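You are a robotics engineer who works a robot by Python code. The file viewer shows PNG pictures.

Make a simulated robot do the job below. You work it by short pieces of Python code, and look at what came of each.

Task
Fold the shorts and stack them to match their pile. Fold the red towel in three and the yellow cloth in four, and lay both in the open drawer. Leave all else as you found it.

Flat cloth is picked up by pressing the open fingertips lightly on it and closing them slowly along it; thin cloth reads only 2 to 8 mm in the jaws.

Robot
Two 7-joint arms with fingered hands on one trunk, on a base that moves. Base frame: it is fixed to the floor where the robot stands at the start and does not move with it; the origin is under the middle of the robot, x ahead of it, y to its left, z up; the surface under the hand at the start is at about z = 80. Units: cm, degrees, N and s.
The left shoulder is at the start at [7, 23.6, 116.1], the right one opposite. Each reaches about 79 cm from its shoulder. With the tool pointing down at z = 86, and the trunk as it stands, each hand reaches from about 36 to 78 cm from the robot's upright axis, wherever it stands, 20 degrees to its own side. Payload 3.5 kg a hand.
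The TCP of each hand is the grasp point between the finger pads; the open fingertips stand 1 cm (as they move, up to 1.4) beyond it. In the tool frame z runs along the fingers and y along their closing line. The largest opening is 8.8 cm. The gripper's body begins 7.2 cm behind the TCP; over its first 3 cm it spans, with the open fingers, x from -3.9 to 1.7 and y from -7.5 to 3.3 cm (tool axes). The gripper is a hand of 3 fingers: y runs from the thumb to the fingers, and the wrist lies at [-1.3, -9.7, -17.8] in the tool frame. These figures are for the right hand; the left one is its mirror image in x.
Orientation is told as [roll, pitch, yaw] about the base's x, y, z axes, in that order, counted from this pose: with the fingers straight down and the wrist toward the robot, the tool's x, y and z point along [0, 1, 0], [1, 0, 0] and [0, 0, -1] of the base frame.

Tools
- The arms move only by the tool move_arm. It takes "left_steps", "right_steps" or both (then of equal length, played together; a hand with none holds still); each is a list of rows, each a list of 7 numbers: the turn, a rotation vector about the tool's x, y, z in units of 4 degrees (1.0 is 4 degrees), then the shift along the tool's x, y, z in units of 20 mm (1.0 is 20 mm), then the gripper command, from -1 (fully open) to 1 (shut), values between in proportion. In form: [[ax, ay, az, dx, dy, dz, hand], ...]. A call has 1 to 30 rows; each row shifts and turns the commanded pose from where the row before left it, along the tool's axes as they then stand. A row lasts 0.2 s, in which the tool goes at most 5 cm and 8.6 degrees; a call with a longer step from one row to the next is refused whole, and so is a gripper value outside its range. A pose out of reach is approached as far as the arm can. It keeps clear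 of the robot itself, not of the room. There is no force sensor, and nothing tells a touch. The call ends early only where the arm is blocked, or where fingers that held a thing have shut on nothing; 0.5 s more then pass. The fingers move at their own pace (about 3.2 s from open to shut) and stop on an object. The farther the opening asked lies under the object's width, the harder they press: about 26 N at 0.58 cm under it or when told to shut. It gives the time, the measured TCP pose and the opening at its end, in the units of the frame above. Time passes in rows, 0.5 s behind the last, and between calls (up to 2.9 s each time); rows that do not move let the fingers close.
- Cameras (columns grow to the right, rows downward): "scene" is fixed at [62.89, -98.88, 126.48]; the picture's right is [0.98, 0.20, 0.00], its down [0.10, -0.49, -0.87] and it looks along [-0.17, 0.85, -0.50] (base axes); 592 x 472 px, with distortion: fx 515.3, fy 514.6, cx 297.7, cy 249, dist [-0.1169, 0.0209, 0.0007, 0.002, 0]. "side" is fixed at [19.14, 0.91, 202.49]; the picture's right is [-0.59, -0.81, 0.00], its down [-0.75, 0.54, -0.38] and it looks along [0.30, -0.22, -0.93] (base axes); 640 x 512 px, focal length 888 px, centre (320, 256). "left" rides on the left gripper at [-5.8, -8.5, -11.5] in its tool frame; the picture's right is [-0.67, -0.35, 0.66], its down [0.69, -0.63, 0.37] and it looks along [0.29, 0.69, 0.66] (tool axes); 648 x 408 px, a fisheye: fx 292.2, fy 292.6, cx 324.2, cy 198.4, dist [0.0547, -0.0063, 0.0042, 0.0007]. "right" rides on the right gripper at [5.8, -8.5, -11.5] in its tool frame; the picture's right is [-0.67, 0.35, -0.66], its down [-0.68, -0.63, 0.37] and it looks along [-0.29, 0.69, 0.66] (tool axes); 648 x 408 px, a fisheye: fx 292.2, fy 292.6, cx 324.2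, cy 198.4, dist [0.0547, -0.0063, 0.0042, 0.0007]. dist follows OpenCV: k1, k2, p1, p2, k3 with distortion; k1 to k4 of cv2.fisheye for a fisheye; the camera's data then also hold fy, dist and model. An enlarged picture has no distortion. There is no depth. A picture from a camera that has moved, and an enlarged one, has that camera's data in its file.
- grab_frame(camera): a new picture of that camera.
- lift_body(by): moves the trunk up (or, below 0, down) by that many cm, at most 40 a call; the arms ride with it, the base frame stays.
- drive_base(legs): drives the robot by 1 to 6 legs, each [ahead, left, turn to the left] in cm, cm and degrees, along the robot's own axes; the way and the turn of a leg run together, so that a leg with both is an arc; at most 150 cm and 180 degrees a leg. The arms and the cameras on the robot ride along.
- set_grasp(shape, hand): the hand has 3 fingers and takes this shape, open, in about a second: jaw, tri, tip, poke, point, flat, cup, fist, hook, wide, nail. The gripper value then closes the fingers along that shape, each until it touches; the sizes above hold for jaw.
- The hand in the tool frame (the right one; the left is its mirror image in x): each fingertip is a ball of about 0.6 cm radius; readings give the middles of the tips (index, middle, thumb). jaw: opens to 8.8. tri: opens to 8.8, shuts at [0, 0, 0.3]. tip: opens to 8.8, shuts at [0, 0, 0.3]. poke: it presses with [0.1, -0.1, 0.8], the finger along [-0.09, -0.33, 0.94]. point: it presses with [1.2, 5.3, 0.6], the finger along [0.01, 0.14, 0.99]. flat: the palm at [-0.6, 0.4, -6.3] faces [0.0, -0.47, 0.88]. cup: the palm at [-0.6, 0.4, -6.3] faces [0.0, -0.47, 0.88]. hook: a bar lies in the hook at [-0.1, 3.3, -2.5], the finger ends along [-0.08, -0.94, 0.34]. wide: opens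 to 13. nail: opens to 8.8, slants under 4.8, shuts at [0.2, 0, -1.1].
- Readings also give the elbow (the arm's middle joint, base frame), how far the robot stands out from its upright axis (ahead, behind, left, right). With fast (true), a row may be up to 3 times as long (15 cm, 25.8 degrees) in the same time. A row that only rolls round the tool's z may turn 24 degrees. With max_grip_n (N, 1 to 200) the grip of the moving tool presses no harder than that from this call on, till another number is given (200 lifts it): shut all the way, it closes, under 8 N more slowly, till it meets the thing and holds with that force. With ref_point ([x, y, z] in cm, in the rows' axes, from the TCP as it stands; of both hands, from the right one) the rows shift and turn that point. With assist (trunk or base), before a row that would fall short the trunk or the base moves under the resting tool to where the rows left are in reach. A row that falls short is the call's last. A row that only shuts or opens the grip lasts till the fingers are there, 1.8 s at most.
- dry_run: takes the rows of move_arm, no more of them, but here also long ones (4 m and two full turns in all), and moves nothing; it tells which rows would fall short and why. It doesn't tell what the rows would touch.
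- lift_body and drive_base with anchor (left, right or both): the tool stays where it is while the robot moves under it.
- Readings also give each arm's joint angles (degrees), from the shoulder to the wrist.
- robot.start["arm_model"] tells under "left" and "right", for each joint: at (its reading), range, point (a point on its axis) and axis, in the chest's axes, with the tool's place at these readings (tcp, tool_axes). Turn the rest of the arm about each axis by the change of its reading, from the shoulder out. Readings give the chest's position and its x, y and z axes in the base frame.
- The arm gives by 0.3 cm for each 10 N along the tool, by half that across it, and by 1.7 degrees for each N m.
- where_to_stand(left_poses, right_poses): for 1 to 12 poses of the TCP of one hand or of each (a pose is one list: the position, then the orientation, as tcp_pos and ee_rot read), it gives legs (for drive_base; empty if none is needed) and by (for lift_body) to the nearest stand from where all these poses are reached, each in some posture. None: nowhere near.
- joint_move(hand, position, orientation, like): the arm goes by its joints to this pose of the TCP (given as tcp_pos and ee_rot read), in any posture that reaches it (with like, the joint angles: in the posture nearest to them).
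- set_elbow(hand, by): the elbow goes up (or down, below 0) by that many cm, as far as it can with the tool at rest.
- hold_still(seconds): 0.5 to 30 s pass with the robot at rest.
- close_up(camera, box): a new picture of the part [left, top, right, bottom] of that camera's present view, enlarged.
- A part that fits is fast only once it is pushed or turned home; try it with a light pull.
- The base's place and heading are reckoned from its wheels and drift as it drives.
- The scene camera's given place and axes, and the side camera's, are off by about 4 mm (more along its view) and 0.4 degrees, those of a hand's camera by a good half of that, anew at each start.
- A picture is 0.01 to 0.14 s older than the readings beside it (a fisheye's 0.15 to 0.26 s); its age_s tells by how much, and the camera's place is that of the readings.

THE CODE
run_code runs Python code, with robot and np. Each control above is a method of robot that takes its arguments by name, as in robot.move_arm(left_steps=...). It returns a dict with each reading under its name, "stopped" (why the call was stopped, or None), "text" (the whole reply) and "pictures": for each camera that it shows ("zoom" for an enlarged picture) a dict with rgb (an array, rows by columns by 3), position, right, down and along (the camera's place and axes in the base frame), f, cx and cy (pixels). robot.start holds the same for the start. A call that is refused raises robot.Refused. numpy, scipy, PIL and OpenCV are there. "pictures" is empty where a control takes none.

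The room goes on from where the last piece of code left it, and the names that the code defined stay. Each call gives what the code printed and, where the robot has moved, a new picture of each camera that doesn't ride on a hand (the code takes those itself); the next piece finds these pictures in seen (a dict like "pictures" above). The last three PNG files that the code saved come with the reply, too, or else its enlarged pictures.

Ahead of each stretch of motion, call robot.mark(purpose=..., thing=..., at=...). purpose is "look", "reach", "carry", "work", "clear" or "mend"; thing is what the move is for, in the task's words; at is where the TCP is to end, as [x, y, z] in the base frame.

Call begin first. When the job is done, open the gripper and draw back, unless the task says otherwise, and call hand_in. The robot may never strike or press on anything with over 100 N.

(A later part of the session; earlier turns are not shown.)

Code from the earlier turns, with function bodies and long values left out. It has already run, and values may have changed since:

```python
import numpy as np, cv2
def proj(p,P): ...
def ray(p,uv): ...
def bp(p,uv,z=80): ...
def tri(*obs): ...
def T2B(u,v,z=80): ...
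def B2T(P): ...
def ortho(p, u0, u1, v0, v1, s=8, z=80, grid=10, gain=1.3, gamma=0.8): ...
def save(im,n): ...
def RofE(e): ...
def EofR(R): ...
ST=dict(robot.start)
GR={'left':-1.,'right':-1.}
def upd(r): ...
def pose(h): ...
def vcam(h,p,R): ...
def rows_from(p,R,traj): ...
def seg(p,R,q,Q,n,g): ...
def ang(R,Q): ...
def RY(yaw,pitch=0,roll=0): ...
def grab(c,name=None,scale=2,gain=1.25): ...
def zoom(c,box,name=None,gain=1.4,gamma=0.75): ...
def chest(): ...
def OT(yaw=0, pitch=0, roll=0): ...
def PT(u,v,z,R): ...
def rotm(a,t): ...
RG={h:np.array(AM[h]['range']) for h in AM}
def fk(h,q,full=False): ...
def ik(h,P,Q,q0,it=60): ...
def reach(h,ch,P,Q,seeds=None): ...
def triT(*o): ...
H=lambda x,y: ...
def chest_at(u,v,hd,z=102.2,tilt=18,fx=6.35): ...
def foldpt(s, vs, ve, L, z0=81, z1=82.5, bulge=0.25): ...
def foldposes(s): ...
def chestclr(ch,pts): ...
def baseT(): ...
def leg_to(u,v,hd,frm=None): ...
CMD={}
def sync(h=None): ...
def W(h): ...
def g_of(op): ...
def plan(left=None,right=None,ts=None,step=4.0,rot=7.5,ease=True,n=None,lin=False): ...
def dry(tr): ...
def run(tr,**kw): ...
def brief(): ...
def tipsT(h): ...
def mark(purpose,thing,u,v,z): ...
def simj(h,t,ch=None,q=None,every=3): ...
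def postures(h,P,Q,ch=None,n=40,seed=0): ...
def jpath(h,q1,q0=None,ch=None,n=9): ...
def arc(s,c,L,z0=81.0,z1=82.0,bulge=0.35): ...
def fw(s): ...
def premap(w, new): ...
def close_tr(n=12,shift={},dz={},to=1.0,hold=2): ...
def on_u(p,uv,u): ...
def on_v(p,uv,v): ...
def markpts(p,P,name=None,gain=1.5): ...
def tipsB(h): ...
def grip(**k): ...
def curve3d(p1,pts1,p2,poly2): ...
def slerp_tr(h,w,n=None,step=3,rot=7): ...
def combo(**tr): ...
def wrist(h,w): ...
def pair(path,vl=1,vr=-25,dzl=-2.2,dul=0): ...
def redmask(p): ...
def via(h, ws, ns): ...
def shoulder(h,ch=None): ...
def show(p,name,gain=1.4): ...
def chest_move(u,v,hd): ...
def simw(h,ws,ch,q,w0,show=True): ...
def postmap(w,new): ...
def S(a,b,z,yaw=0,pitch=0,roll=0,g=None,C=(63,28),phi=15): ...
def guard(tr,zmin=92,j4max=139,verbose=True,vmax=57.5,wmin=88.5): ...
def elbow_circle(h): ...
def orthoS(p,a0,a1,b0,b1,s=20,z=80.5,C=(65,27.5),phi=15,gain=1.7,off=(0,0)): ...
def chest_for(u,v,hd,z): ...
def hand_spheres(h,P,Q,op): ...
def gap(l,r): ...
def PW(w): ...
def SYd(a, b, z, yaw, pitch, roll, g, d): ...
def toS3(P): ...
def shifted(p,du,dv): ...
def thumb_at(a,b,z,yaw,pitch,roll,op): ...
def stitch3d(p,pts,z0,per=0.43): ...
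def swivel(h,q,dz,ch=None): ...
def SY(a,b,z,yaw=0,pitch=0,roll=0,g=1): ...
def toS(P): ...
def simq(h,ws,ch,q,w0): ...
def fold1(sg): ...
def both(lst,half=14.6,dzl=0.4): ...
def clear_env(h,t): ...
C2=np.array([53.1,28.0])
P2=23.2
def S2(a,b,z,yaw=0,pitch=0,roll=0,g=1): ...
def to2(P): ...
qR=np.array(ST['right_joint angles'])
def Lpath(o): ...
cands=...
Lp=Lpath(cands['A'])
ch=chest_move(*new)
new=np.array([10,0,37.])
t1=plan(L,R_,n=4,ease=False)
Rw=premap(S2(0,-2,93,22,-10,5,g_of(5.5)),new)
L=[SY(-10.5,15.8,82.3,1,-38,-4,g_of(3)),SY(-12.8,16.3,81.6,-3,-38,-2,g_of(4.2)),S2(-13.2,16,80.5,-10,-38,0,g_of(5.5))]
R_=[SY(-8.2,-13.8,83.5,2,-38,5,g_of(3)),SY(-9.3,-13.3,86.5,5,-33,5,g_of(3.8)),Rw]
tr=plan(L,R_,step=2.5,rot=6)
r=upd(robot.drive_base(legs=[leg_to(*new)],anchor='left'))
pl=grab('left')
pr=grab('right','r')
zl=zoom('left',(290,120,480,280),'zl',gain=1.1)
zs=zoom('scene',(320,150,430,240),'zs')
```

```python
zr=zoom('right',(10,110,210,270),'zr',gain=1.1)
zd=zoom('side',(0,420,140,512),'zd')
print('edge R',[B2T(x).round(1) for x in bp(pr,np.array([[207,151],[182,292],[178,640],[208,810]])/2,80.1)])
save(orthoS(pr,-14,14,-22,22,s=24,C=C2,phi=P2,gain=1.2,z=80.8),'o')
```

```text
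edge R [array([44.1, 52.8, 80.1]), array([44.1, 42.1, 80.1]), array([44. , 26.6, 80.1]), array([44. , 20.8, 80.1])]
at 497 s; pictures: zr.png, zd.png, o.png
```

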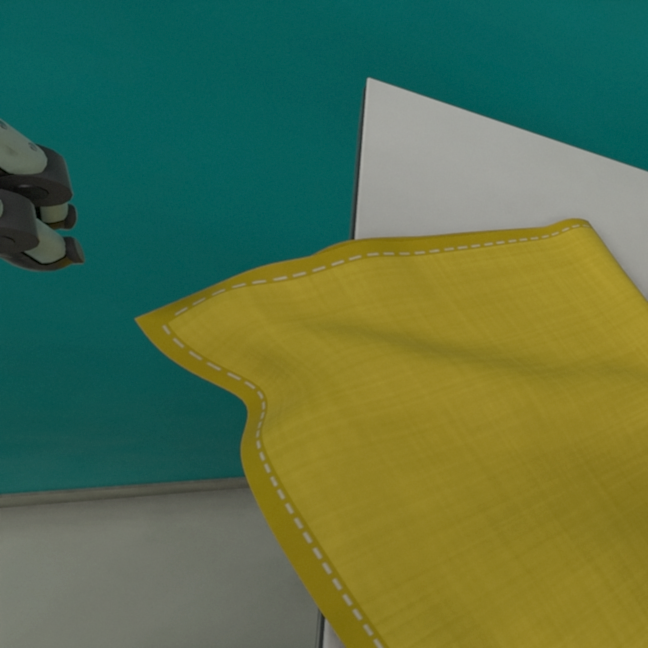

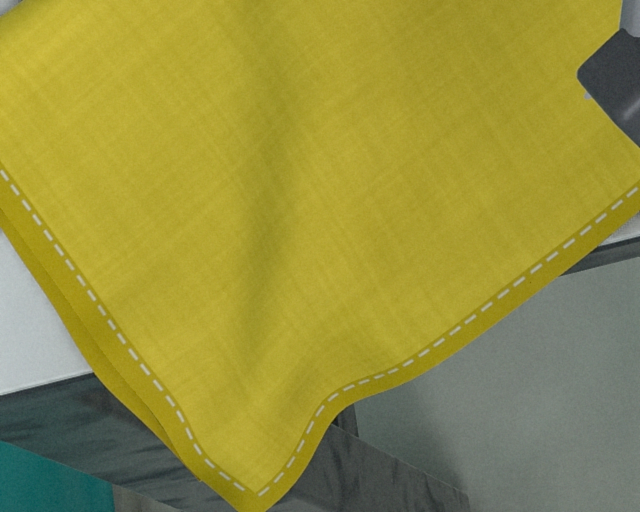

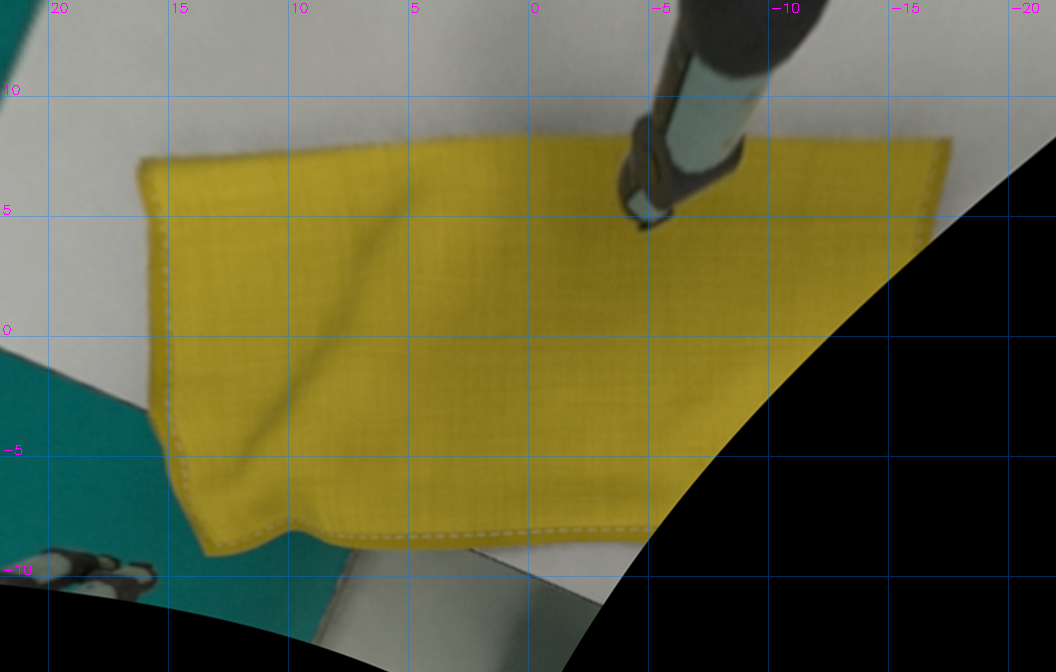

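```python
c=triT((zl,(241,470)),(zr,(134,319)));print('top corner',c,to2(c[0]))
near=curve3d(zl,[(280,428),(310,412),(342,395),(375,350),(402,290),(430,220),(470,140)],zr,[(134,319),(165,354),(210,381),(243,400),(246,420),(240,455),(252,495),(320,610)])
print(np.c_[near,to2(near)])
lf=curve3d(zl,[(215,452),(180,430),(150,403),(130,380)],zr,[(134,319),(190,295),(240,272),(310,252),(355,238),(430,235)])
print(np.c_[lf,to2(lf)])
c=triT((zr,(585,219)),(shifted(zs,.1,.8),(487,97)));print('far corner',c,to2(c[0]))
print(tipsT('left'))
```

```text
top corner ([38.9, 38.5, 78.2], [0.11, 0.11]) [[-8.92 15.24]]
[[39.5  37.5  78.3   0.02 -8.76 14.09]
 [39.9  36.9  78.    0.01 -8.63 13.38]
 [40.7  36.4  77.6   0.01 -8.09 12.61]
 [41.6  35.5  77.6   0.   -7.62 11.42]
 [41.8  34.2  78.2   0.02 -7.94 10.15]
 [41.9  32.7  79.1   0.   -8.44  8.73]
 [42.2  31.1  79.7   0.01 -8.8   7.14]]
[[40.1  39.4  78.5   0.01 -7.46 15.6 ]
 [41.4  40.4  79.1   0.01 -5.87 16.01]
 [43.3  41.6  79.7   0.   -3.65 16.36]
 [44.1  41.9  80.3   0.17 -2.8  16.32]]
far corner ([53.6, 45.8, 80.7], [0.03, 0.03]) [[ 7.47 16.16]]
[[37.78 37.65 82.31]
 [37.41 38.98 82.34]
 [32.54 36.9  78.31]]
at 497 s; pictures: none, as the robot has not moved
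```

```python
def thT(u,v,z,yaw,pitch,roll,op):
    Q=OT(yaw,pitch,roll);P=T2B(u,v,z)-Q@np.array([0,-(op/2+.6),0.2]);return (*B2T(P),yaw,pitch,roll,g_of(op))
L=[thT(36.3,36.7,75.7,15,-46,0,7.4),thT(40.2,37.5,75.7,15,-47,0,8),thT(41.9,37.9,77.0,15,-47,0,8)]
R_=[S2(3,5,92.5,27,-3,7,g_of(5.5)),S2(6,11,89.5,30,2,9,g_of(5.5)),S2(6.7,13.8,85.5,30,3,9,g_of(5.5))]
print(np.round(L,1))
tr=plan(L,R_,step=2.2,rot=5,n=12)
print(clear_env('left',tr['left']),clear_env('right',tr['right']),[round(gap(a,b),1) for a,b in zip(tr['left'],tr['right'])])
print([ (B2T(P+Q@np.array([0,(1-g)*2.2+.6,.25]))).round(1).tolist() for P,Q,g in tr['left']])
print(guard(tr,vmax=52.5), dry(tr))
simw('left',L,chest(),ST['left_joint angles'],W('left'));
```

```text
[[ 39.   37.4  78.9  15.  -46.    0.   -0.7]
 [ 43.1  38.3  79.2  15.  -47.    0.   -0.8]
 [ 44.8  38.7  80.5  15.  -47.    0.   -0.8]]
(2.9, 41.2) (5.5, 48.8) [18.5, 16.9, 15.3, 13.7, 12.0, 10.4, 8.8, 7.2, 5.6, 3.9, 2.7, 2.4]
[[38.2, 38.1, 82.3], [39.2, 38.2, 82.0], [40.2, 38.2, 81.9], [41.3, 38.2, 81.8], [42.4, 38.3, 81.9], [43.5, 38.4, 82.0], [44.5, 38.7, 82.1], [45.6, 38.9, 82.3], [46.5, 39.2, 82.4], [47.2, 39.3, 82.8], [47.8, 39.5, 83.4], [48.0, 39.5, 83.7]]
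left elbow low 999 wrist low 999 vmax 37 j4 116 lim 28 err 0.0 end [ 11.  25. -33.  99. -45. -18.  78.] [-3. 34. 89.] OK
right elbow low 107 wrist low 103 vmax 34 j4 113 lim 31 err 0.0 end [ 76.  10. -63.  50.  66. -62.  63.] [ 49.   6. 107.] OK
12 rows: every row is in reach
True True
l [ 39  37  79  15 -46   0] q [  1  26 -31 106 -51 -15  79] elb [-8 31 89] vmax 35 zl 999 j4 112 e 0.0
l [ 43  38  79  15 -47   0] q [  7  23 -31  99 -51 -14  79] elb [-5 32 88] vmax 32 zl 999 j4 103 e 0.0
l [ 45  39  81  15 -47   0] q [ 11  25 -33  99 -45 -19  78] elb [-3 34 89] vmax 34 zl 999 j4 99 e 0.0
at 497 s; pictures: scene, side
```

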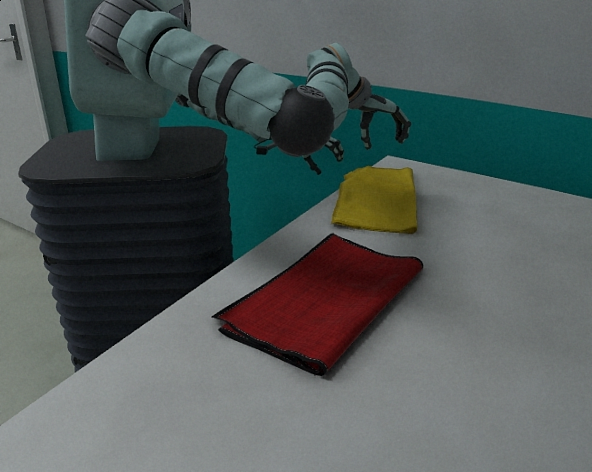

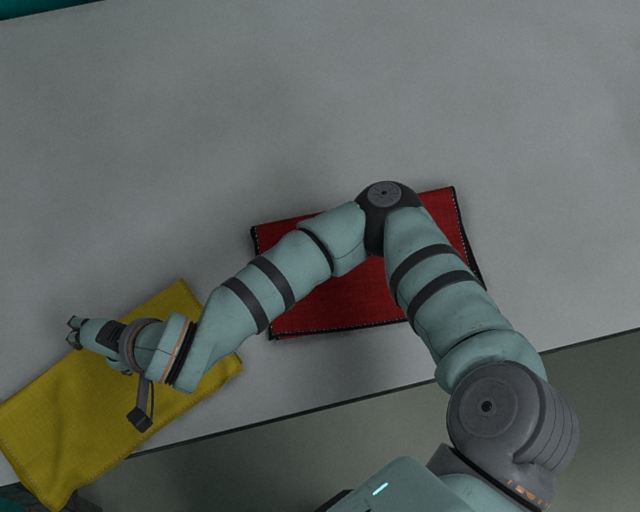

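```python
R_=[S2(3,4,92.8,27,-3,7,g_of(5.5)),S2(6,10,90.8,30,2,9,g_of(5.5)),S2(7,13.3,88,30,3,9,g_of(5.5))]
tr=plan(L,R_,step=2.2,rot=5,n=13)
print([round(gap(a,b),1) for a,b in zip(tr['left'],tr['right'])])
mark('reach','yellow cloth',*L[-1][:3])
if guard(tr,vmax=52.5) and dry(tr):
    r=run(tr);brief();print(tipsT('left'))
    zl=zoom('left',(250,130,480,350),'zl',gain=1.1);zs=zoom('scene',(310,125,430,225),'zs');pr=grab('right','r')
```

```text
[18.6, 17.4, 16.0, 14.7, 13.3, 11.9, 10.6, 9.2, 7.9, 6.6, 5.1, 3.7, 3.1]
left elbow low 999 wrist low 999 vmax 37 j4 116 lim 28 err 0.0 end [ 11.  25. -33.  99. -45. -18.  78.] [-3. 34. 89.] OK
right elbow low 107 wrist low 106 vmax 34 j4 114 lim 30 err 0.0 end [ 78.  12. -62.  54.  68. -66.  64.] [ 50.   5. 108.] OK
13 rows: every row is in reach
left cmd [ 44.8  38.7  80.5  15.  -47.   -0.   -0.8] err [-0.01  0.08 -0.03] 0.4 open 7.96 J [ 11  25 -32 100 -44 -18  76] elb [-3. 34. 89.]
right cmd [54.3 43.  88.  53.2  3.   9.  -0.2] err [-0.01  0.05 -0.04] 0.2 open 5.26 J [ 77  12 -61  56  67 -67  66] elb [ 50.   5. 108.]
[[48.18 39.08 83.67]
 [47.71 40.43 83.5 ]
 [41.78 38.13 76.83]]
at 500 s; pictures: scene, side, zl.png, zs.png, r.png
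```

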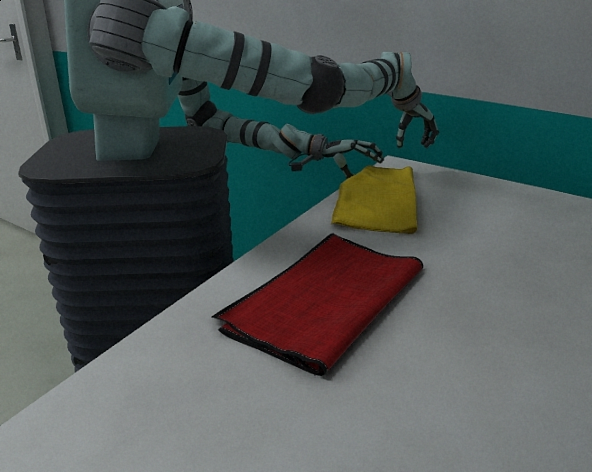

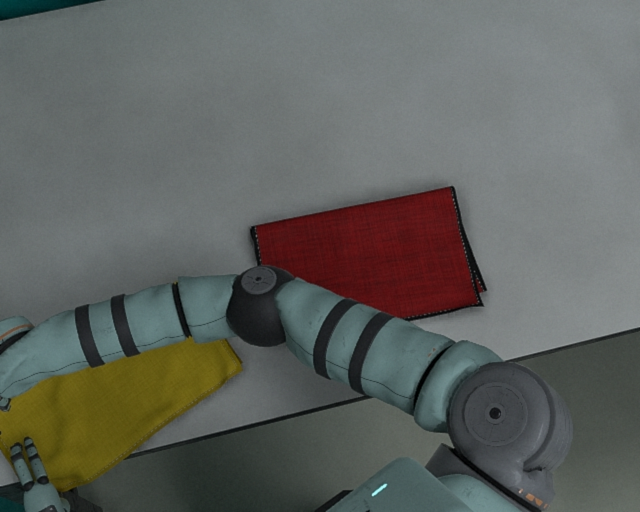

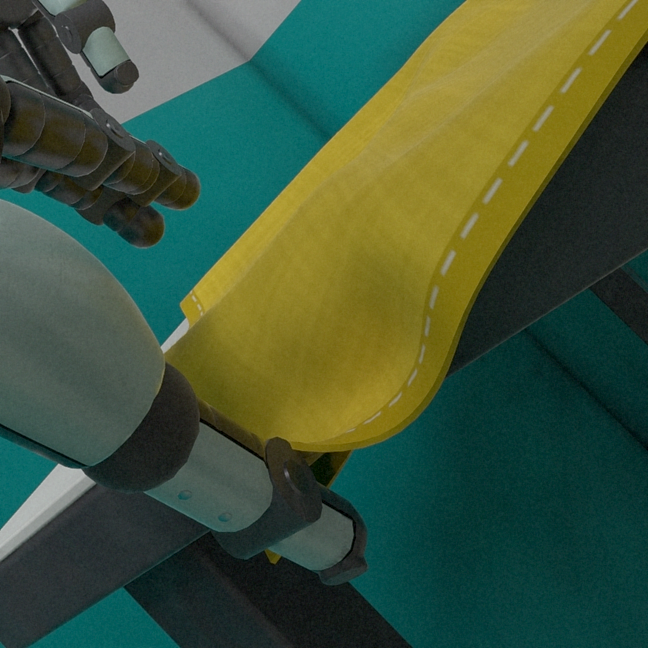

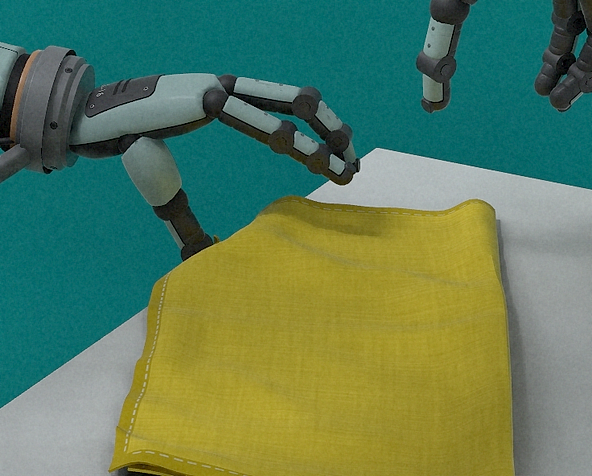

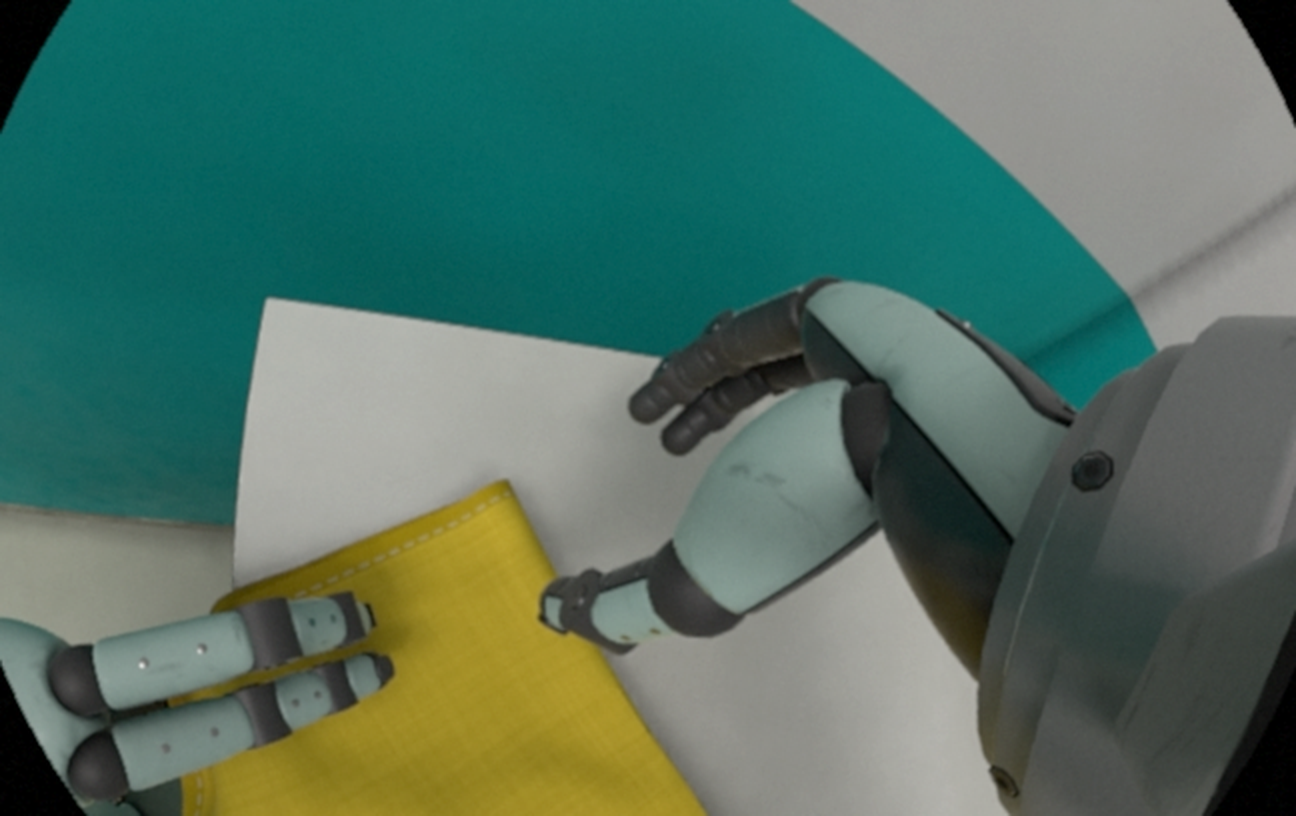

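```python
zl=zoom('left',(330,240,420,330),'zl',gain=1.6);zs=zoom('scene',(330,150,380,190),'zs',gain=1.6);zd=zoom('side',(0,430,100,512),'zd',gain=1.6)
```

```text
at 500 s; pictures: zl.png, zs.png, zd.png
```

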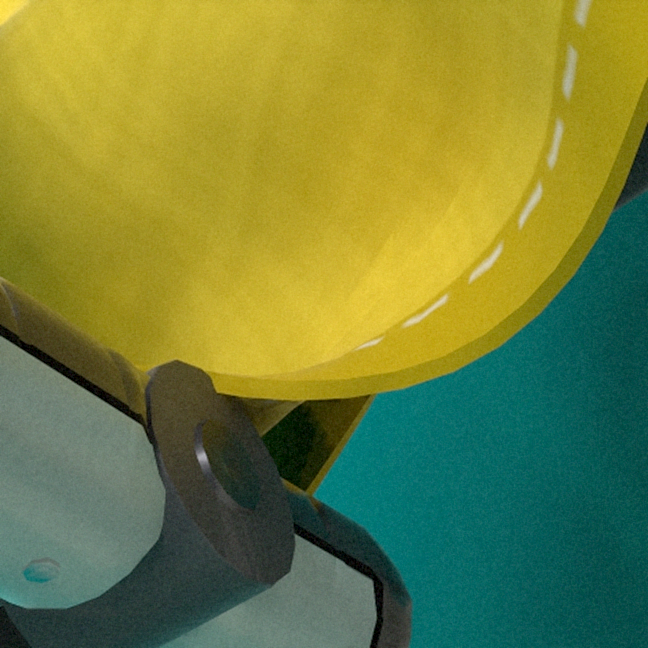

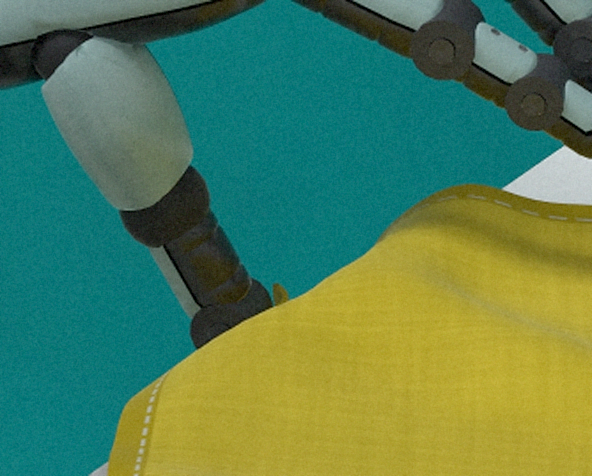

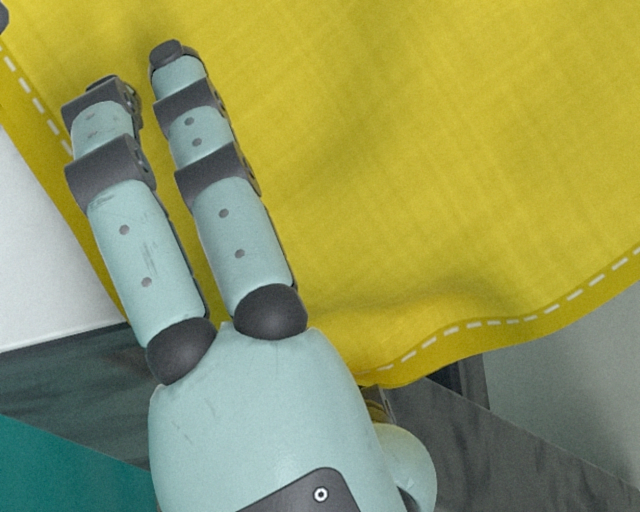

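```python
zl=zoom('left',(250,130,480,350))
P,Q=pose('left')
def onx(p,uv,x=0):
    d=ray(p,uv)[0];o=np.array(p['position']);t=(x-(o-P)@Q[:,0])/(d@Q[:,0]);X=o+t*d;return ((X-P)@Q).round(1),B2T(X).round(1)
for nm,uv in (('tip',(335,550)),('dj',(272,497)),('pj',(140,430))): print(nm,onx(zl,uv))
for nm,uv in (('lower tip',(272,562)),('hem a',(350,452)),('hem b',(330,485))):
    d=ray(zl,uv)[0];print(nm,[B2T(zl['position']+d*t).round(1).tolist() for t in (12,13,14,15,16)])
for yaw,pit in ((15,-55),(22,-55),(22,-60),(28,-58)):
    Lw=[thT(40.2,37.6,74.0,yaw,pit,0,8.8),thT(42.2,38.2,73.8,yaw,pit,0,8.8),thT(42,38.1,79.6,yaw,-48,0,0)]
    simw('left',Lw,chest(),ST['left_joint angles'],W('left'));print()
```

```text
tip (array([-0. , -4.9, -0.3]), array([41.3, 37.9, 77.1]))
dj (array([-0. , -4.1, -1.5]), array([41.1, 37.8, 78.5]))
pj (array([-0. , -3.3, -4.1]), array([39.7, 37.4, 80.9]))
lower tip [[40.1, 37.8, 78.0], [40.8, 38.5, 77.7], [41.4, 39.2, 77.4], [42.1, 39.9, 77.0], [42.7, 40.6, 76.7]]
hem a [[41.5, 36.4, 78.2], [42.3, 37.0, 77.9], [43.0, 37.5, 77.6], [43.8, 38.1, 77.3], [44.6, 38.7, 77.0]]
hem b [[41.1, 36.8, 78.1], [41.9, 37.4, 77.8], [42.6, 38.0, 77.5], [43.3, 38.6, 77.1], [44.0, 39.2, 76.8]]
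l [ 43  38  78  15 -55   0] q [ -1  -3  -6  92 -73  21  58] elb [-1 20 86] vmax 27 zl 999 j4 96 e 0.0
l [ 45  39  78  15 -55   0] q [  2  -4  -5  87 -72  21  57] elb [ 1 21 86] vmax 21 zl 999 j4 87 e 0.0
l [ 42  38  80  15 -48   0] q [  8  27 -34 102 -55 -19  89] elb [-6 34 89] vmax 34 zl 999 j4 102 e 0.0

l [ 43  39  78  22 -55   0] q [ -3 -12   0  92 -77  22  53] elb [ 1 16 87] vmax 25 zl 999 j4 96 e 0.0
l [ 45  39  78  22 -55   0] q [  1 -13   1  88 -76  22  51] elb [ 3 16 87] vmax 16 zl 999 j4 88 e 0.0
l [ 42  38  80  22 -48   0] q [  4  19 -30 103 -53 -22  79] elb [-5 29 87] vmax 29 zl 999 j4 103 e 0.0

l [ 42  38  78  22 -60   0] q [ -3 -16   4  89 -71  32  39] elb [ 2 14 88] vmax 26 zl 999 j4 96 e 0.0
l [ 44  39  78  22 -60   0] q [  1 -17   6  85 -70  31  37] elb [ 4 15 88] vmax 15 zl 999 j4 85 e 0.0
l [ 42  38  80  22 -48   0] q [  3  18 -29 103 -53 -21  78] elb [-5 29 87] vmax 29 zl 999 j4 103 e 0.0

l [ 42  39  78  28 -58   0] q [ -4 -21   6  90 -70  27  35] elb [ 4 12 88] vmax 27 zl 999 j4 97 e 0.0
l [ 44  39  78  28 -58   0] q [  0 -21   7  86 -67  26  32] elb [ 5 13 88] vmax 13 zl 999 j4 86 e 0.0
l [ 42  38  80  28 -48   0] q [ -1   8 -24 102 -55 -20  70] elb [-4 24 87] vmax 24 zl 999 j4 102 e 0.0
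at 500 s; pictures: 771_zoom.png
```

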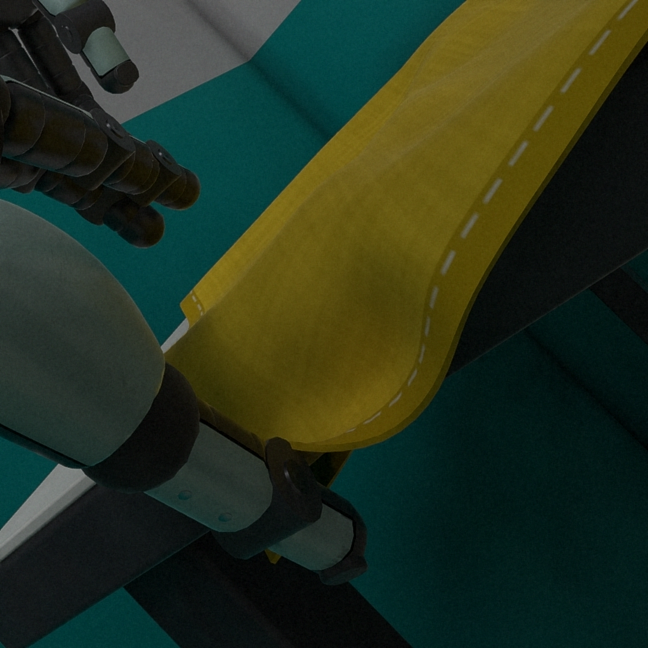

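```python
L=[thT(40.8,38.0,75.8,15,-47,0,8.2),thT(39.9,38.4,74.9,15,-47,0,8.4)]
tr=plan(L,step=1.0,rot=5,n=4)
print([ (B2T(P+Q@np.array([0,(1-g)*2.2+.6,.25]))).round(1).tolist() for P,Q,g in tr['left']])
mark('mend','yellow cloth',*L[-1][:3])
if guard(tr,vmax=52.5) and dry(tr):
    r=run(tr);brief();print(tipsT('left'))
    zl=zoom('left',(290,150,470,330),'zl',gain=1.4);zs=zoom('scene',(320,140,390,200),'zs',gain=1.6);zd=zoom('side',(0,430,100,512),'zd',gain=1.6)
```

```text
[[47.7, 39.6, 83.4], [47.1, 39.6, 82.7], [46.5, 39.9, 82.2], [46.3, 40.1, 81.9]]
left elbow low 999 wrist low 999 vmax 35 j4 99 lim 45 err 0.0 end [  6.  22. -28.  97. -52. -11.  76.] [-4. 31. 88.] OK
4 rows: every row is in reach
left cmd [ 42.9  39.2  78.5  15.  -47.   -0.   -0.9] err [ 0.05  0.05 -0.01] 0.4 open 8.15 J [  6  22 -29  98 -54 -11  79] elb [-5. 32. 88.]
right cmd [54.3 43.  88.  53.2  3.   9.  -0.2] err [-0.02  0.05 -0.04] 0.3 open 5.26 J [ 77  12 -61  56  67 -67  66] elb [ 50.   5. 108.]
[[46.47 39.61 81.84]
 [46.13 41.11 81.84]
 [39.94 38.53 74.92]]
at 502 s; pictures: scene, side, zl.png, zs.png, zd.png
```

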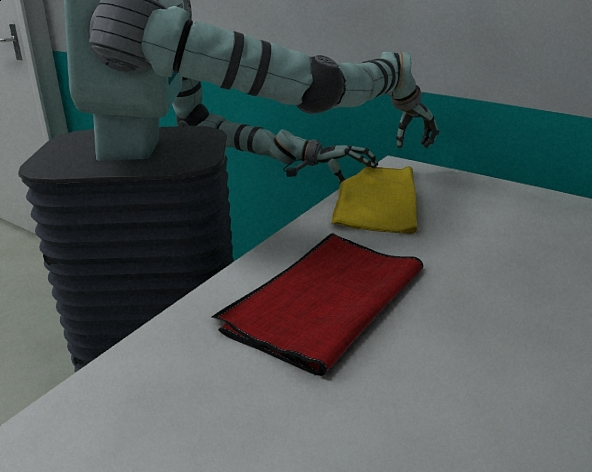

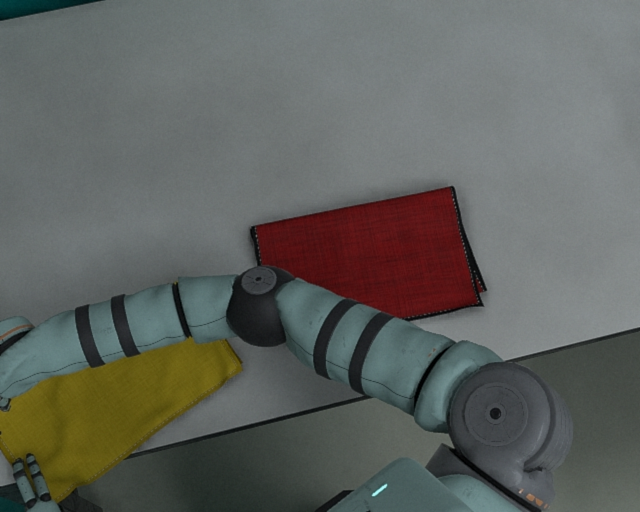

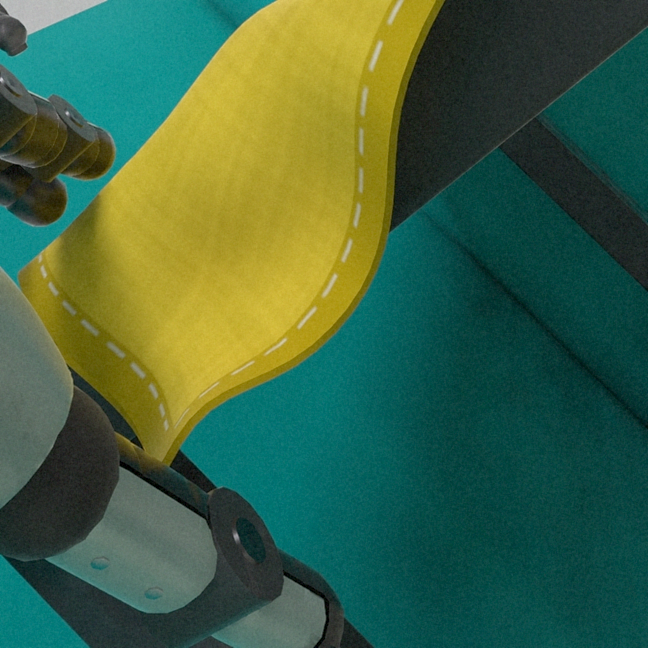

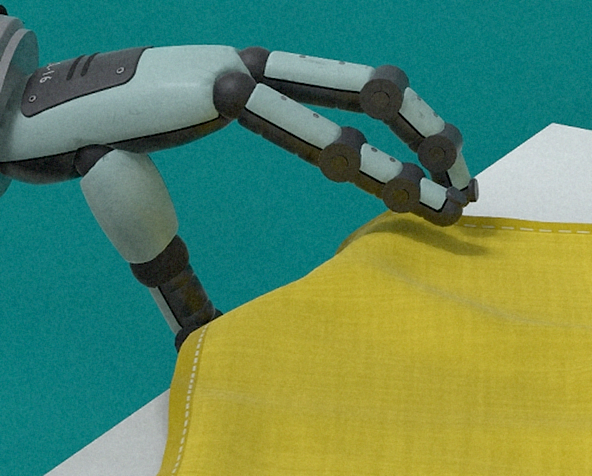

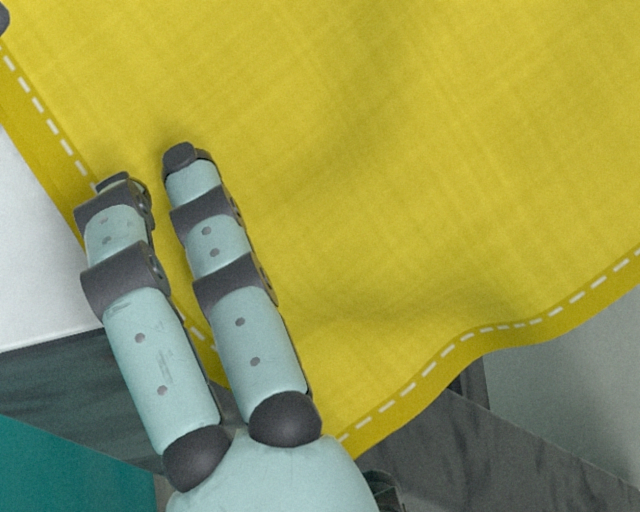

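```python
im=np.ascontiguousarray(np.clip(255*((zl['rgb']/255.)**.75)*1.4,0,255).astype(np.uint8))
for nm,X in (('old low',(40.2,39.2,78.2)),('pushed',(41.7,39.5,77.2)),('old top',(38.9,38.5,78.2)),('e',(44,41.9,80.3)),('h',(42.3,37,77.9))):
    u=proj(zl,T2B(*X)).ravel();cv2.circle(im,(int(u[0]),int(u[1])),4,(255,0,0),-1);cv2.putText(im,nm,(int(u[0])+6,int(u[1])),0,.5,(255,0,0),1)
save(im,'o')
zds=shifted(zd,.1,.8)
print(curve3d(zl,[(185,440),(215,405),(260,384),(310,358),(360,300),(388,235)],zds,[(310,490),(358,458),(410,424),(450,382),(480,355),(530,346),(560,335),(640,278)]))
P,Q=pose('left')
for nm,uv in (('dj',(215,560)),('pj',(30,450))): print(nm,onx(zl,uv))
```

```text
[[40.1  38.   77.7   0.01]
 [40.3  37.4  77.8   0.01]
 [40.7  36.9  77.5   0.  ]
 [41.1  36.4  77.3   0.02]
 [41.6  35.5  77.4   0.  ]
 [41.4  34.5  77.8   0.  ]]
dj (array([-0. , -4.1, -1.4]), array([39.3, 38.3, 76.5]))
pj (array([ 0. , -3. , -4.1]), array([38.1, 38. , 79.2]))
at 502 s; pictures: o.png
```

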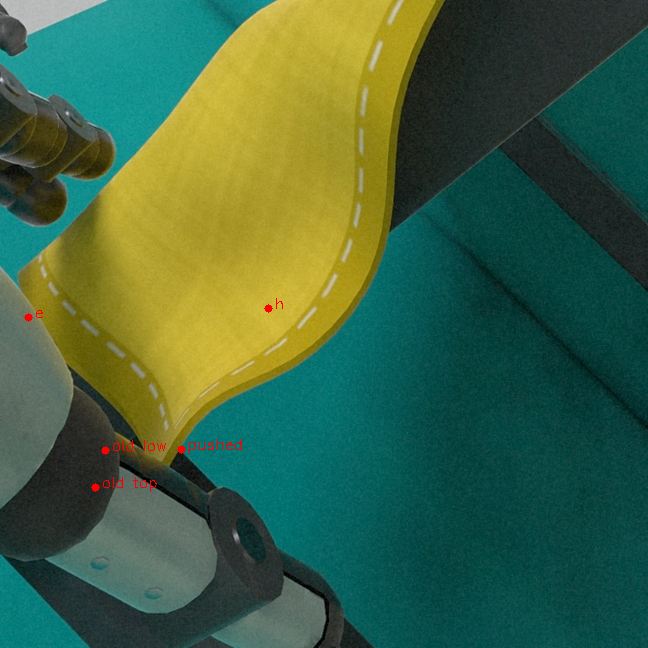

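```python
def inbase(P,b=None):
    b=baseT() if b is None else b;a=np.radians(b[2]);d=np.array(P[:2])-b[:2];return np.array([d@[np.cos(a),np.sin(a)],d@[-np.sin(a),np.cos(a)]])
def colclear(P,b=None):
    x,y=np.abs(inbase(P,b));return np.hypot(max(x-9.3,0),max(y-17.4,0))-6
def simc(h,ws,ch,q,w0,b=None):
    q=np.array(q,float);prev=np.array(w0[:6],float);vm=-99;cc=99;em=0;lim=999;qs=[];dq=0
    for w in ws:
        n=int(max(np.linalg.norm(np.array(w[:3])-prev[:3])/2,np.abs(np.array(w[3:6])-prev[3:6]).max()/3))+1
        for t in np.arange(1,n+1)/n:
            x=prev*(1-t)+np.array(w[:6])*t;q0=q
            q,e,pts=ik(h,ch[1].T@(T2B(*x[:3])-ch[0]),ch[1].T@OT(*x[3:6]),q);el=B2T(pts[3]@ch[1].T+ch[0]);wv=B2T(pts[5]@ch[1].T+ch[0])
            vm=max(vm,el[1],wv[1]-2.5);em=max(em,e);lim=min(lim,(q-RG[h][:,0]).min(),(RG[h][:,1]-q).min());dq=max(dq,np.abs(q-q0).max())
            if el[2]<105: cc=min(cc,colclear(el,b))
        prev=np.array(w[:6],float);qs.append((q.round().astype(int).tolist(),el.round().astype(int).tolist()))
    return dict(vm=round(vm),col=round(cc,1),e=round(em,1),lim=round(lim),dq=round(dq)),qs
qL=np.array(ST['left_joint angles']);ch=chest();print(colclear(B2T(ST['left_elbow'])))
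for yaw in (-25,-15,-5,5,15):
    for ro in (-15,0,15):
        Lw=[thT(38,38.6,75.6,yaw,-72,ro,5.4),thT(42.5,38.6,75.6,yaw,-72,ro,5.4)]
        a,qs=simc('left',Lw,ch,qL,W('left'));print(yaw,ro,a,qs[-1])
```

```text
10.743150503278002
-25 -15 {'vm': 49, 'col': np.float64(8.2), 'e': np.float64(0.0), 'lim': 25, 'dq': 11} ([38, 17, -24, 27, -62, 106, 22], [11, 38, 93])
-25 0 {'vm': 45, 'col': np.float64(7.0), 'e': np.float64(0.0), 'lim': 36, 'dq': 10} ([23, 16, -13, 52, -59, 82, 30], [5, 34, 89])
-25 15 {'vm': 41, 'col': np.float64(4.9), 'e': np.float64(0.0), 'lim': 31, 'dq': 10} ([14, 9, -6, 64, -59, 69, 27], [2, 29, 87])
-15 -15 {'vm': 46, 'col': np.float64(7.1), 'e': np.float64(0.0), 'lim': 36, 'dq': 14} ([27, 17, -15, 46, -59, 87, 32], [6, 36, 90])
-15 0 {'vm': 42, 'col': np.float64(5.4), 'e': np.float64(0.0), 'lim': 32, 'dq': 13} ([16, 11, -7, 62, -59, 71, 32], [3, 31, 88])
-15 15 {'vm': 38, 'col': np.float64(1.8), 'e': np.float64(0.0), 'lim': 25, 'dq': 13} ([9, 2, -1, 70, -60, 61, 25], [2, 25, 87])
-5 -15 {'vm': 44, 'col': np.float64(5.8), 'e': np.float64(0.0), 'lim': 33, 'dq': 14} ([19, 13, -8, 57, -58, 75, 35], [4, 32, 88])
-5 0 {'vm': 39, 'col': np.float64(3.0), 'e': np.float64(0.0), 'lim': 28, 'dq': 13} ([11, 5, -2, 68, -59, 62, 31], [2, 27, 87])
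-5 15 {'vm': 34, 'col': np.float64(-2.0), 'e': np.float64(0.0), 'lim': 17, 'dq': 14} ([5, -6, 4, 74, -61, 56, 20], [3, 21, 87])
5 -15 {'vm': 40, 'col': np.float64(4.1), 'e': np.float64(0.0), 'lim': 30, 'dq': 13} ([13, 7, -3, 65, -58, 66, 35], [2, 28, 87])
5 0 {'vm': 36, 'col': np.float64(-0.5), 'e': np.float64(0.0), 'lim': 20, 'dq': 13} ([6, -3, 3, 73, -60, 56, 27], [2, 23, 86])
5 15 {'vm': 33, 'col': np.float64(-6.0), 'e': np.float64(0.0), 'lim': 9, 'dq': 14} ([3, -14, 9, 76, -61, 53, 13], [4, 17, 87])
15 -15 {'vm': 37, 'col': np.float64(0.8), 'e': np.float64(0.0), 'lim': 23, 'dq': 13} ([8, 0, 2, 70, -59, 59, 32], [2, 24, 87])
15 0 {'vm': 33, 'col': np.float64(-4.6), 'e': np.float64(0.0), 'lim': 12, 'dq': 13} ([4, -11, 7, 76, -60, 53, 21], [3, 18, 87])
15 15 {'vm': 32, 'col': np.float64(-6.0), 'e': np.float64(0.0), 'lim': 2, 'dq': 14} ([2, -21, 12, 76, -55, 51, 1], [6, 14, 88])
at 502 s; pictures: none, as the robot has not moved
```

```python
pos=[(12,85),(7,90),(0,95),(-8,88.5),(-14.2,83.3)]
c2={'P':[(-40,-45,5),(-55,-28,15),(-75,-8,25),(-82,3,25),(-85,10,25)],
'Q':[(-50,-50,0),(-75,-35,5),(-85,-15,15),(-85,0,20),(-85,10,25)],
'R':[(-25,-35,0),(-35,-10,10),(-65,0,25),(-80,5,25),(-85,10,25)],
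'S':[(-35,-45,0),(-45,-20,10),(-65,0,20),(-80,5,25),(-85,10,25)]}
for yaw,ro in ((-12,-8),(-20,0),(-15,-15)):
    Lw=[thT(37.5,38.6,75.4,(yaw+15)/2-8,-52,ro,7),thT(37.5,39.6,75.6,yaw,-70,ro,5.6),thT(42.5,38.4,75.6,yaw,-70,ro,5.6),thT(42.1,38.3,79.6,yaw,-62,ro,0)]
    a,qs=simc('left',Lw,ch,qL,W('left'));print(yaw,ro,a,qs)
    for k,o in c2.items():
        a,q2=simc('left',Lpath(o),ch,qs[-1][0],Lw[-1]);print('   ',k,a,[(x[0][4],x[0][5],x[0][6]) for x in q2],q2[-1][1])
```

```text
-12 -8 {'vm': 45, 'col': np.float64(8.8), 'e': np.float64(0.0), 'lim': 39, 'dq': 7} [([8, 28, -20, 87, -57, 37, 67], [-5, 35, 89]), ([12, 21, -13, 67, -52, 72, 36], [-2, 34, 89]), ([19, 16, -15, 60, -52, 69, 35], [3, 33, 89]), ([14, 22, -17, 75, -54, 55, 51], [-1, 34, 89])]
    P {'vm': 52, 'col': np.float64(12.0), 'e': np.float64(0.0), 'lim': 13, 'dq': 15} [(-66, 6, 104), (-21, -23, 101), (2, -19, 90), (10, -17, 90), (17, -10, 91)] [31, 24, 125]
    Q {'vm': 50, 'col': np.float64(12.4), 'e': np.float64(0.0), 'lim': 16, 'dq': 6} [(-62, 40, 78), (-73, 50, 93), (-100, 47, 127), (-131, 52, 150), (-145, 57, 156)] [26, 36, 108]
    R {'vm': 52, 'col': np.float64(11.8), 'e': np.float64(0.0), 'lim': 25, 'dq': 14} [(-22, -32, 104), (38, -50, 82), (51, -40, 54), (53, -29, 41), (61, -24, 34)] [30, 31, 121]
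    S {'vm': 52, 'col': np.float64(12.0), 'e': np.float64(0.0), 'lim': 16, 'dq': 14} [(-64, 3, 107), (4, -33, 97), (29, -19, 83), (25, -18, 77), (30, -11, 76)] [31, 25, 125]
-20 0 {'vm': 45, 'col': np.float64(8.9), 'e': np.float64(0.0), 'lim': 40, 'dq': 6} [([6, 26, -20, 90, -60, 33, 65], [-6, 34, 89]), ([12, 21, -13, 67, -53, 73, 34], [-2, 34, 89]), ([19, 17, -15, 60, -53, 70, 33], [3, 34, 89]), ([14, 22, -17, 75, -56, 56, 48], [-1, 35, 89])]
    P {'vm': 52, 'col': np.float64(12.0), 'e': np.float64(0.0), 'lim': 13, 'dq': 16} [(-69, 6, 106), (-22, -24, 102), (1, -19, 91), (9, -17, 91), (16, -10, 92)] [31, 24, 125]
    Q {'vm': 49, 'col': np.float64(12.4), 'e': np.float64(0.0), 'lim': 17, 'dq': 6} [(-64, 41, 79), (-74, 51, 93), (-102, 48, 127), (-132, 53, 149), (-145, 58, 155)] [26, 36, 107]
    R {'vm': 52, 'col': np.float64(11.8), 'e': np.float64(0.0), 'lim': 25, 'dq': 16} [(-23, -33, 105), (37, -50, 83), (51, -39, 55), (52, -28, 42), (61, -23, 35)] [30, 30, 121]
    S {'vm': 52, 'col': np.float64(12.0), 'e': np.float64(0.0), 'lim': 15, 'dq': 16} [(-67, 3, 110), (4, -33, 98), (28, -19, 84), (24, -18, 78), (29, -11, 77)] [31, 25, 125]
-15 -15 {'vm': 47, 'col': np.float64(11.1), 'e': np.float64(0.0), 'lim': 43, 'dq': 8} [([13, 30, -22, 81, -55, 46, 67], [-4, 37, 90]), ([19, 25, -19, 58, -52, 83, 35], [1, 37, 90]), ([26, 20, -21, 50, -52, 81, 34], [5, 36, 90]), ([21, 25, -21, 67, -53, 66, 51], [1, 37, 90])]
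    P {'vm': 52, 'col': np.float64(13.3), 'e': np.float64(0.0), 'lim': 13, 'dq': 15} [(-66, 6, 104), (-22, -23, 101), (2, -19, 90), (10, -17, 90), (17, -10, 91)] [31, 24, 125]
    Q {'vm': 50, 'col': np.float64(13.6), 'e': np.float64(0.0), 'lim': 16, 'dq': 6} [(-62, 40, 78), (-73, 50, 93), (-100, 47, 127), (-131, 52, 150), (-144, 57, 156)] [26, 36, 108]
    R {'vm': 52, 'col': np.float64(13.3), 'e': np.float64(0.0), 'lim': 25, 'dq': 16} [(-24, -34, 108), (36, -49, 85), (49, -37, 58), (49, -27, 46), (58, -20, 39)] [31, 30, 122]
    S {'vm': 52, 'col': np.float64(13.4), 'e': np.float64(0.0), 'lim': 16, 'dq': 15} [(-64, 3, 108), (4, -33, 97), (29, -19, 83), (25, -18, 78), (29, -11, 76)] [31, 25, 125]
at 502 s; pictures: none, as the robot has not moved
```

```python
L=[thT(38.0,38.6,75.1,2,-51,-2,7.6),thT(37.6,39.7,75.5,-15,-70,-4,5.6)]
tr=plan(L,step=1.5,rot=4)
print([ (B2T(P+Q@np.array([0,(1-g)*2.2+.6,.25]))).round(1).tolist() for P,Q,g in tr['left']])
print(clear_env('left',tr['left']),min(gap(a,(*CMD['right'],GR['right'])) for a in tr['left']))
mark('reach','yellow cloth',*L[-1][:3])
if guard(tr,vmax=52.5) and dry(tr):
    r=run(tr);brief();print(tipsT('left'))
    pl=grab('left','l');zl=zoom('left',(290,130,470,310),'zl',gain=1.6);zd=zoom('side',(0,430,100,512),'zd',gain=1.6)
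```

```text
[[45.9, 39.9, 81.9], [45.2, 39.5, 81.9], [44.5, 39.2, 81.9], [43.9, 38.9, 81.9], [43.2, 38.7, 81.9], [42.6, 38.6, 81.9], [42.0, 38.5, 81.9], [41.4, 38.5, 81.9], [40.9, 38.6, 81.9], [40.5, 38.8, 81.9], [40.1, 39.0, 81.9], [39.9, 39.1, 81.9]]
(2.6, 52.1) 5.701661213342173
left elbow low 999 wrist low 999 vmax 47 j4 97 lim 43 err 0.0 end [ 12.  20. -12.  67. -54.  72.  35.] [-2. 33. 88.] OK
12 rows: every row is in reach
left cmd [ 38.5  39.5  78.8 -15.  -70.   -4.   -0.3] err [ 0.04  0.09 -0.05] 0.1 open 5.85 J [ 11  20 -13  68 -52  72  34] elb [-2. 33. 88.]
right cmd [54.3 43.  88.  53.2  3.   9.  -0.2] err [-0.03  0.07 -0.04] 0.3 open 5.26 J [ 77  12 -61  56  67 -67  66] elb [ 50.   5. 108.]
[[39.94 38.6  81.73]
 [40.29 39.98 81.76]
 [37.73 39.75 75.35]]
at 505 s; pictures: scene, side, l.png, zl.png, zd.png
```

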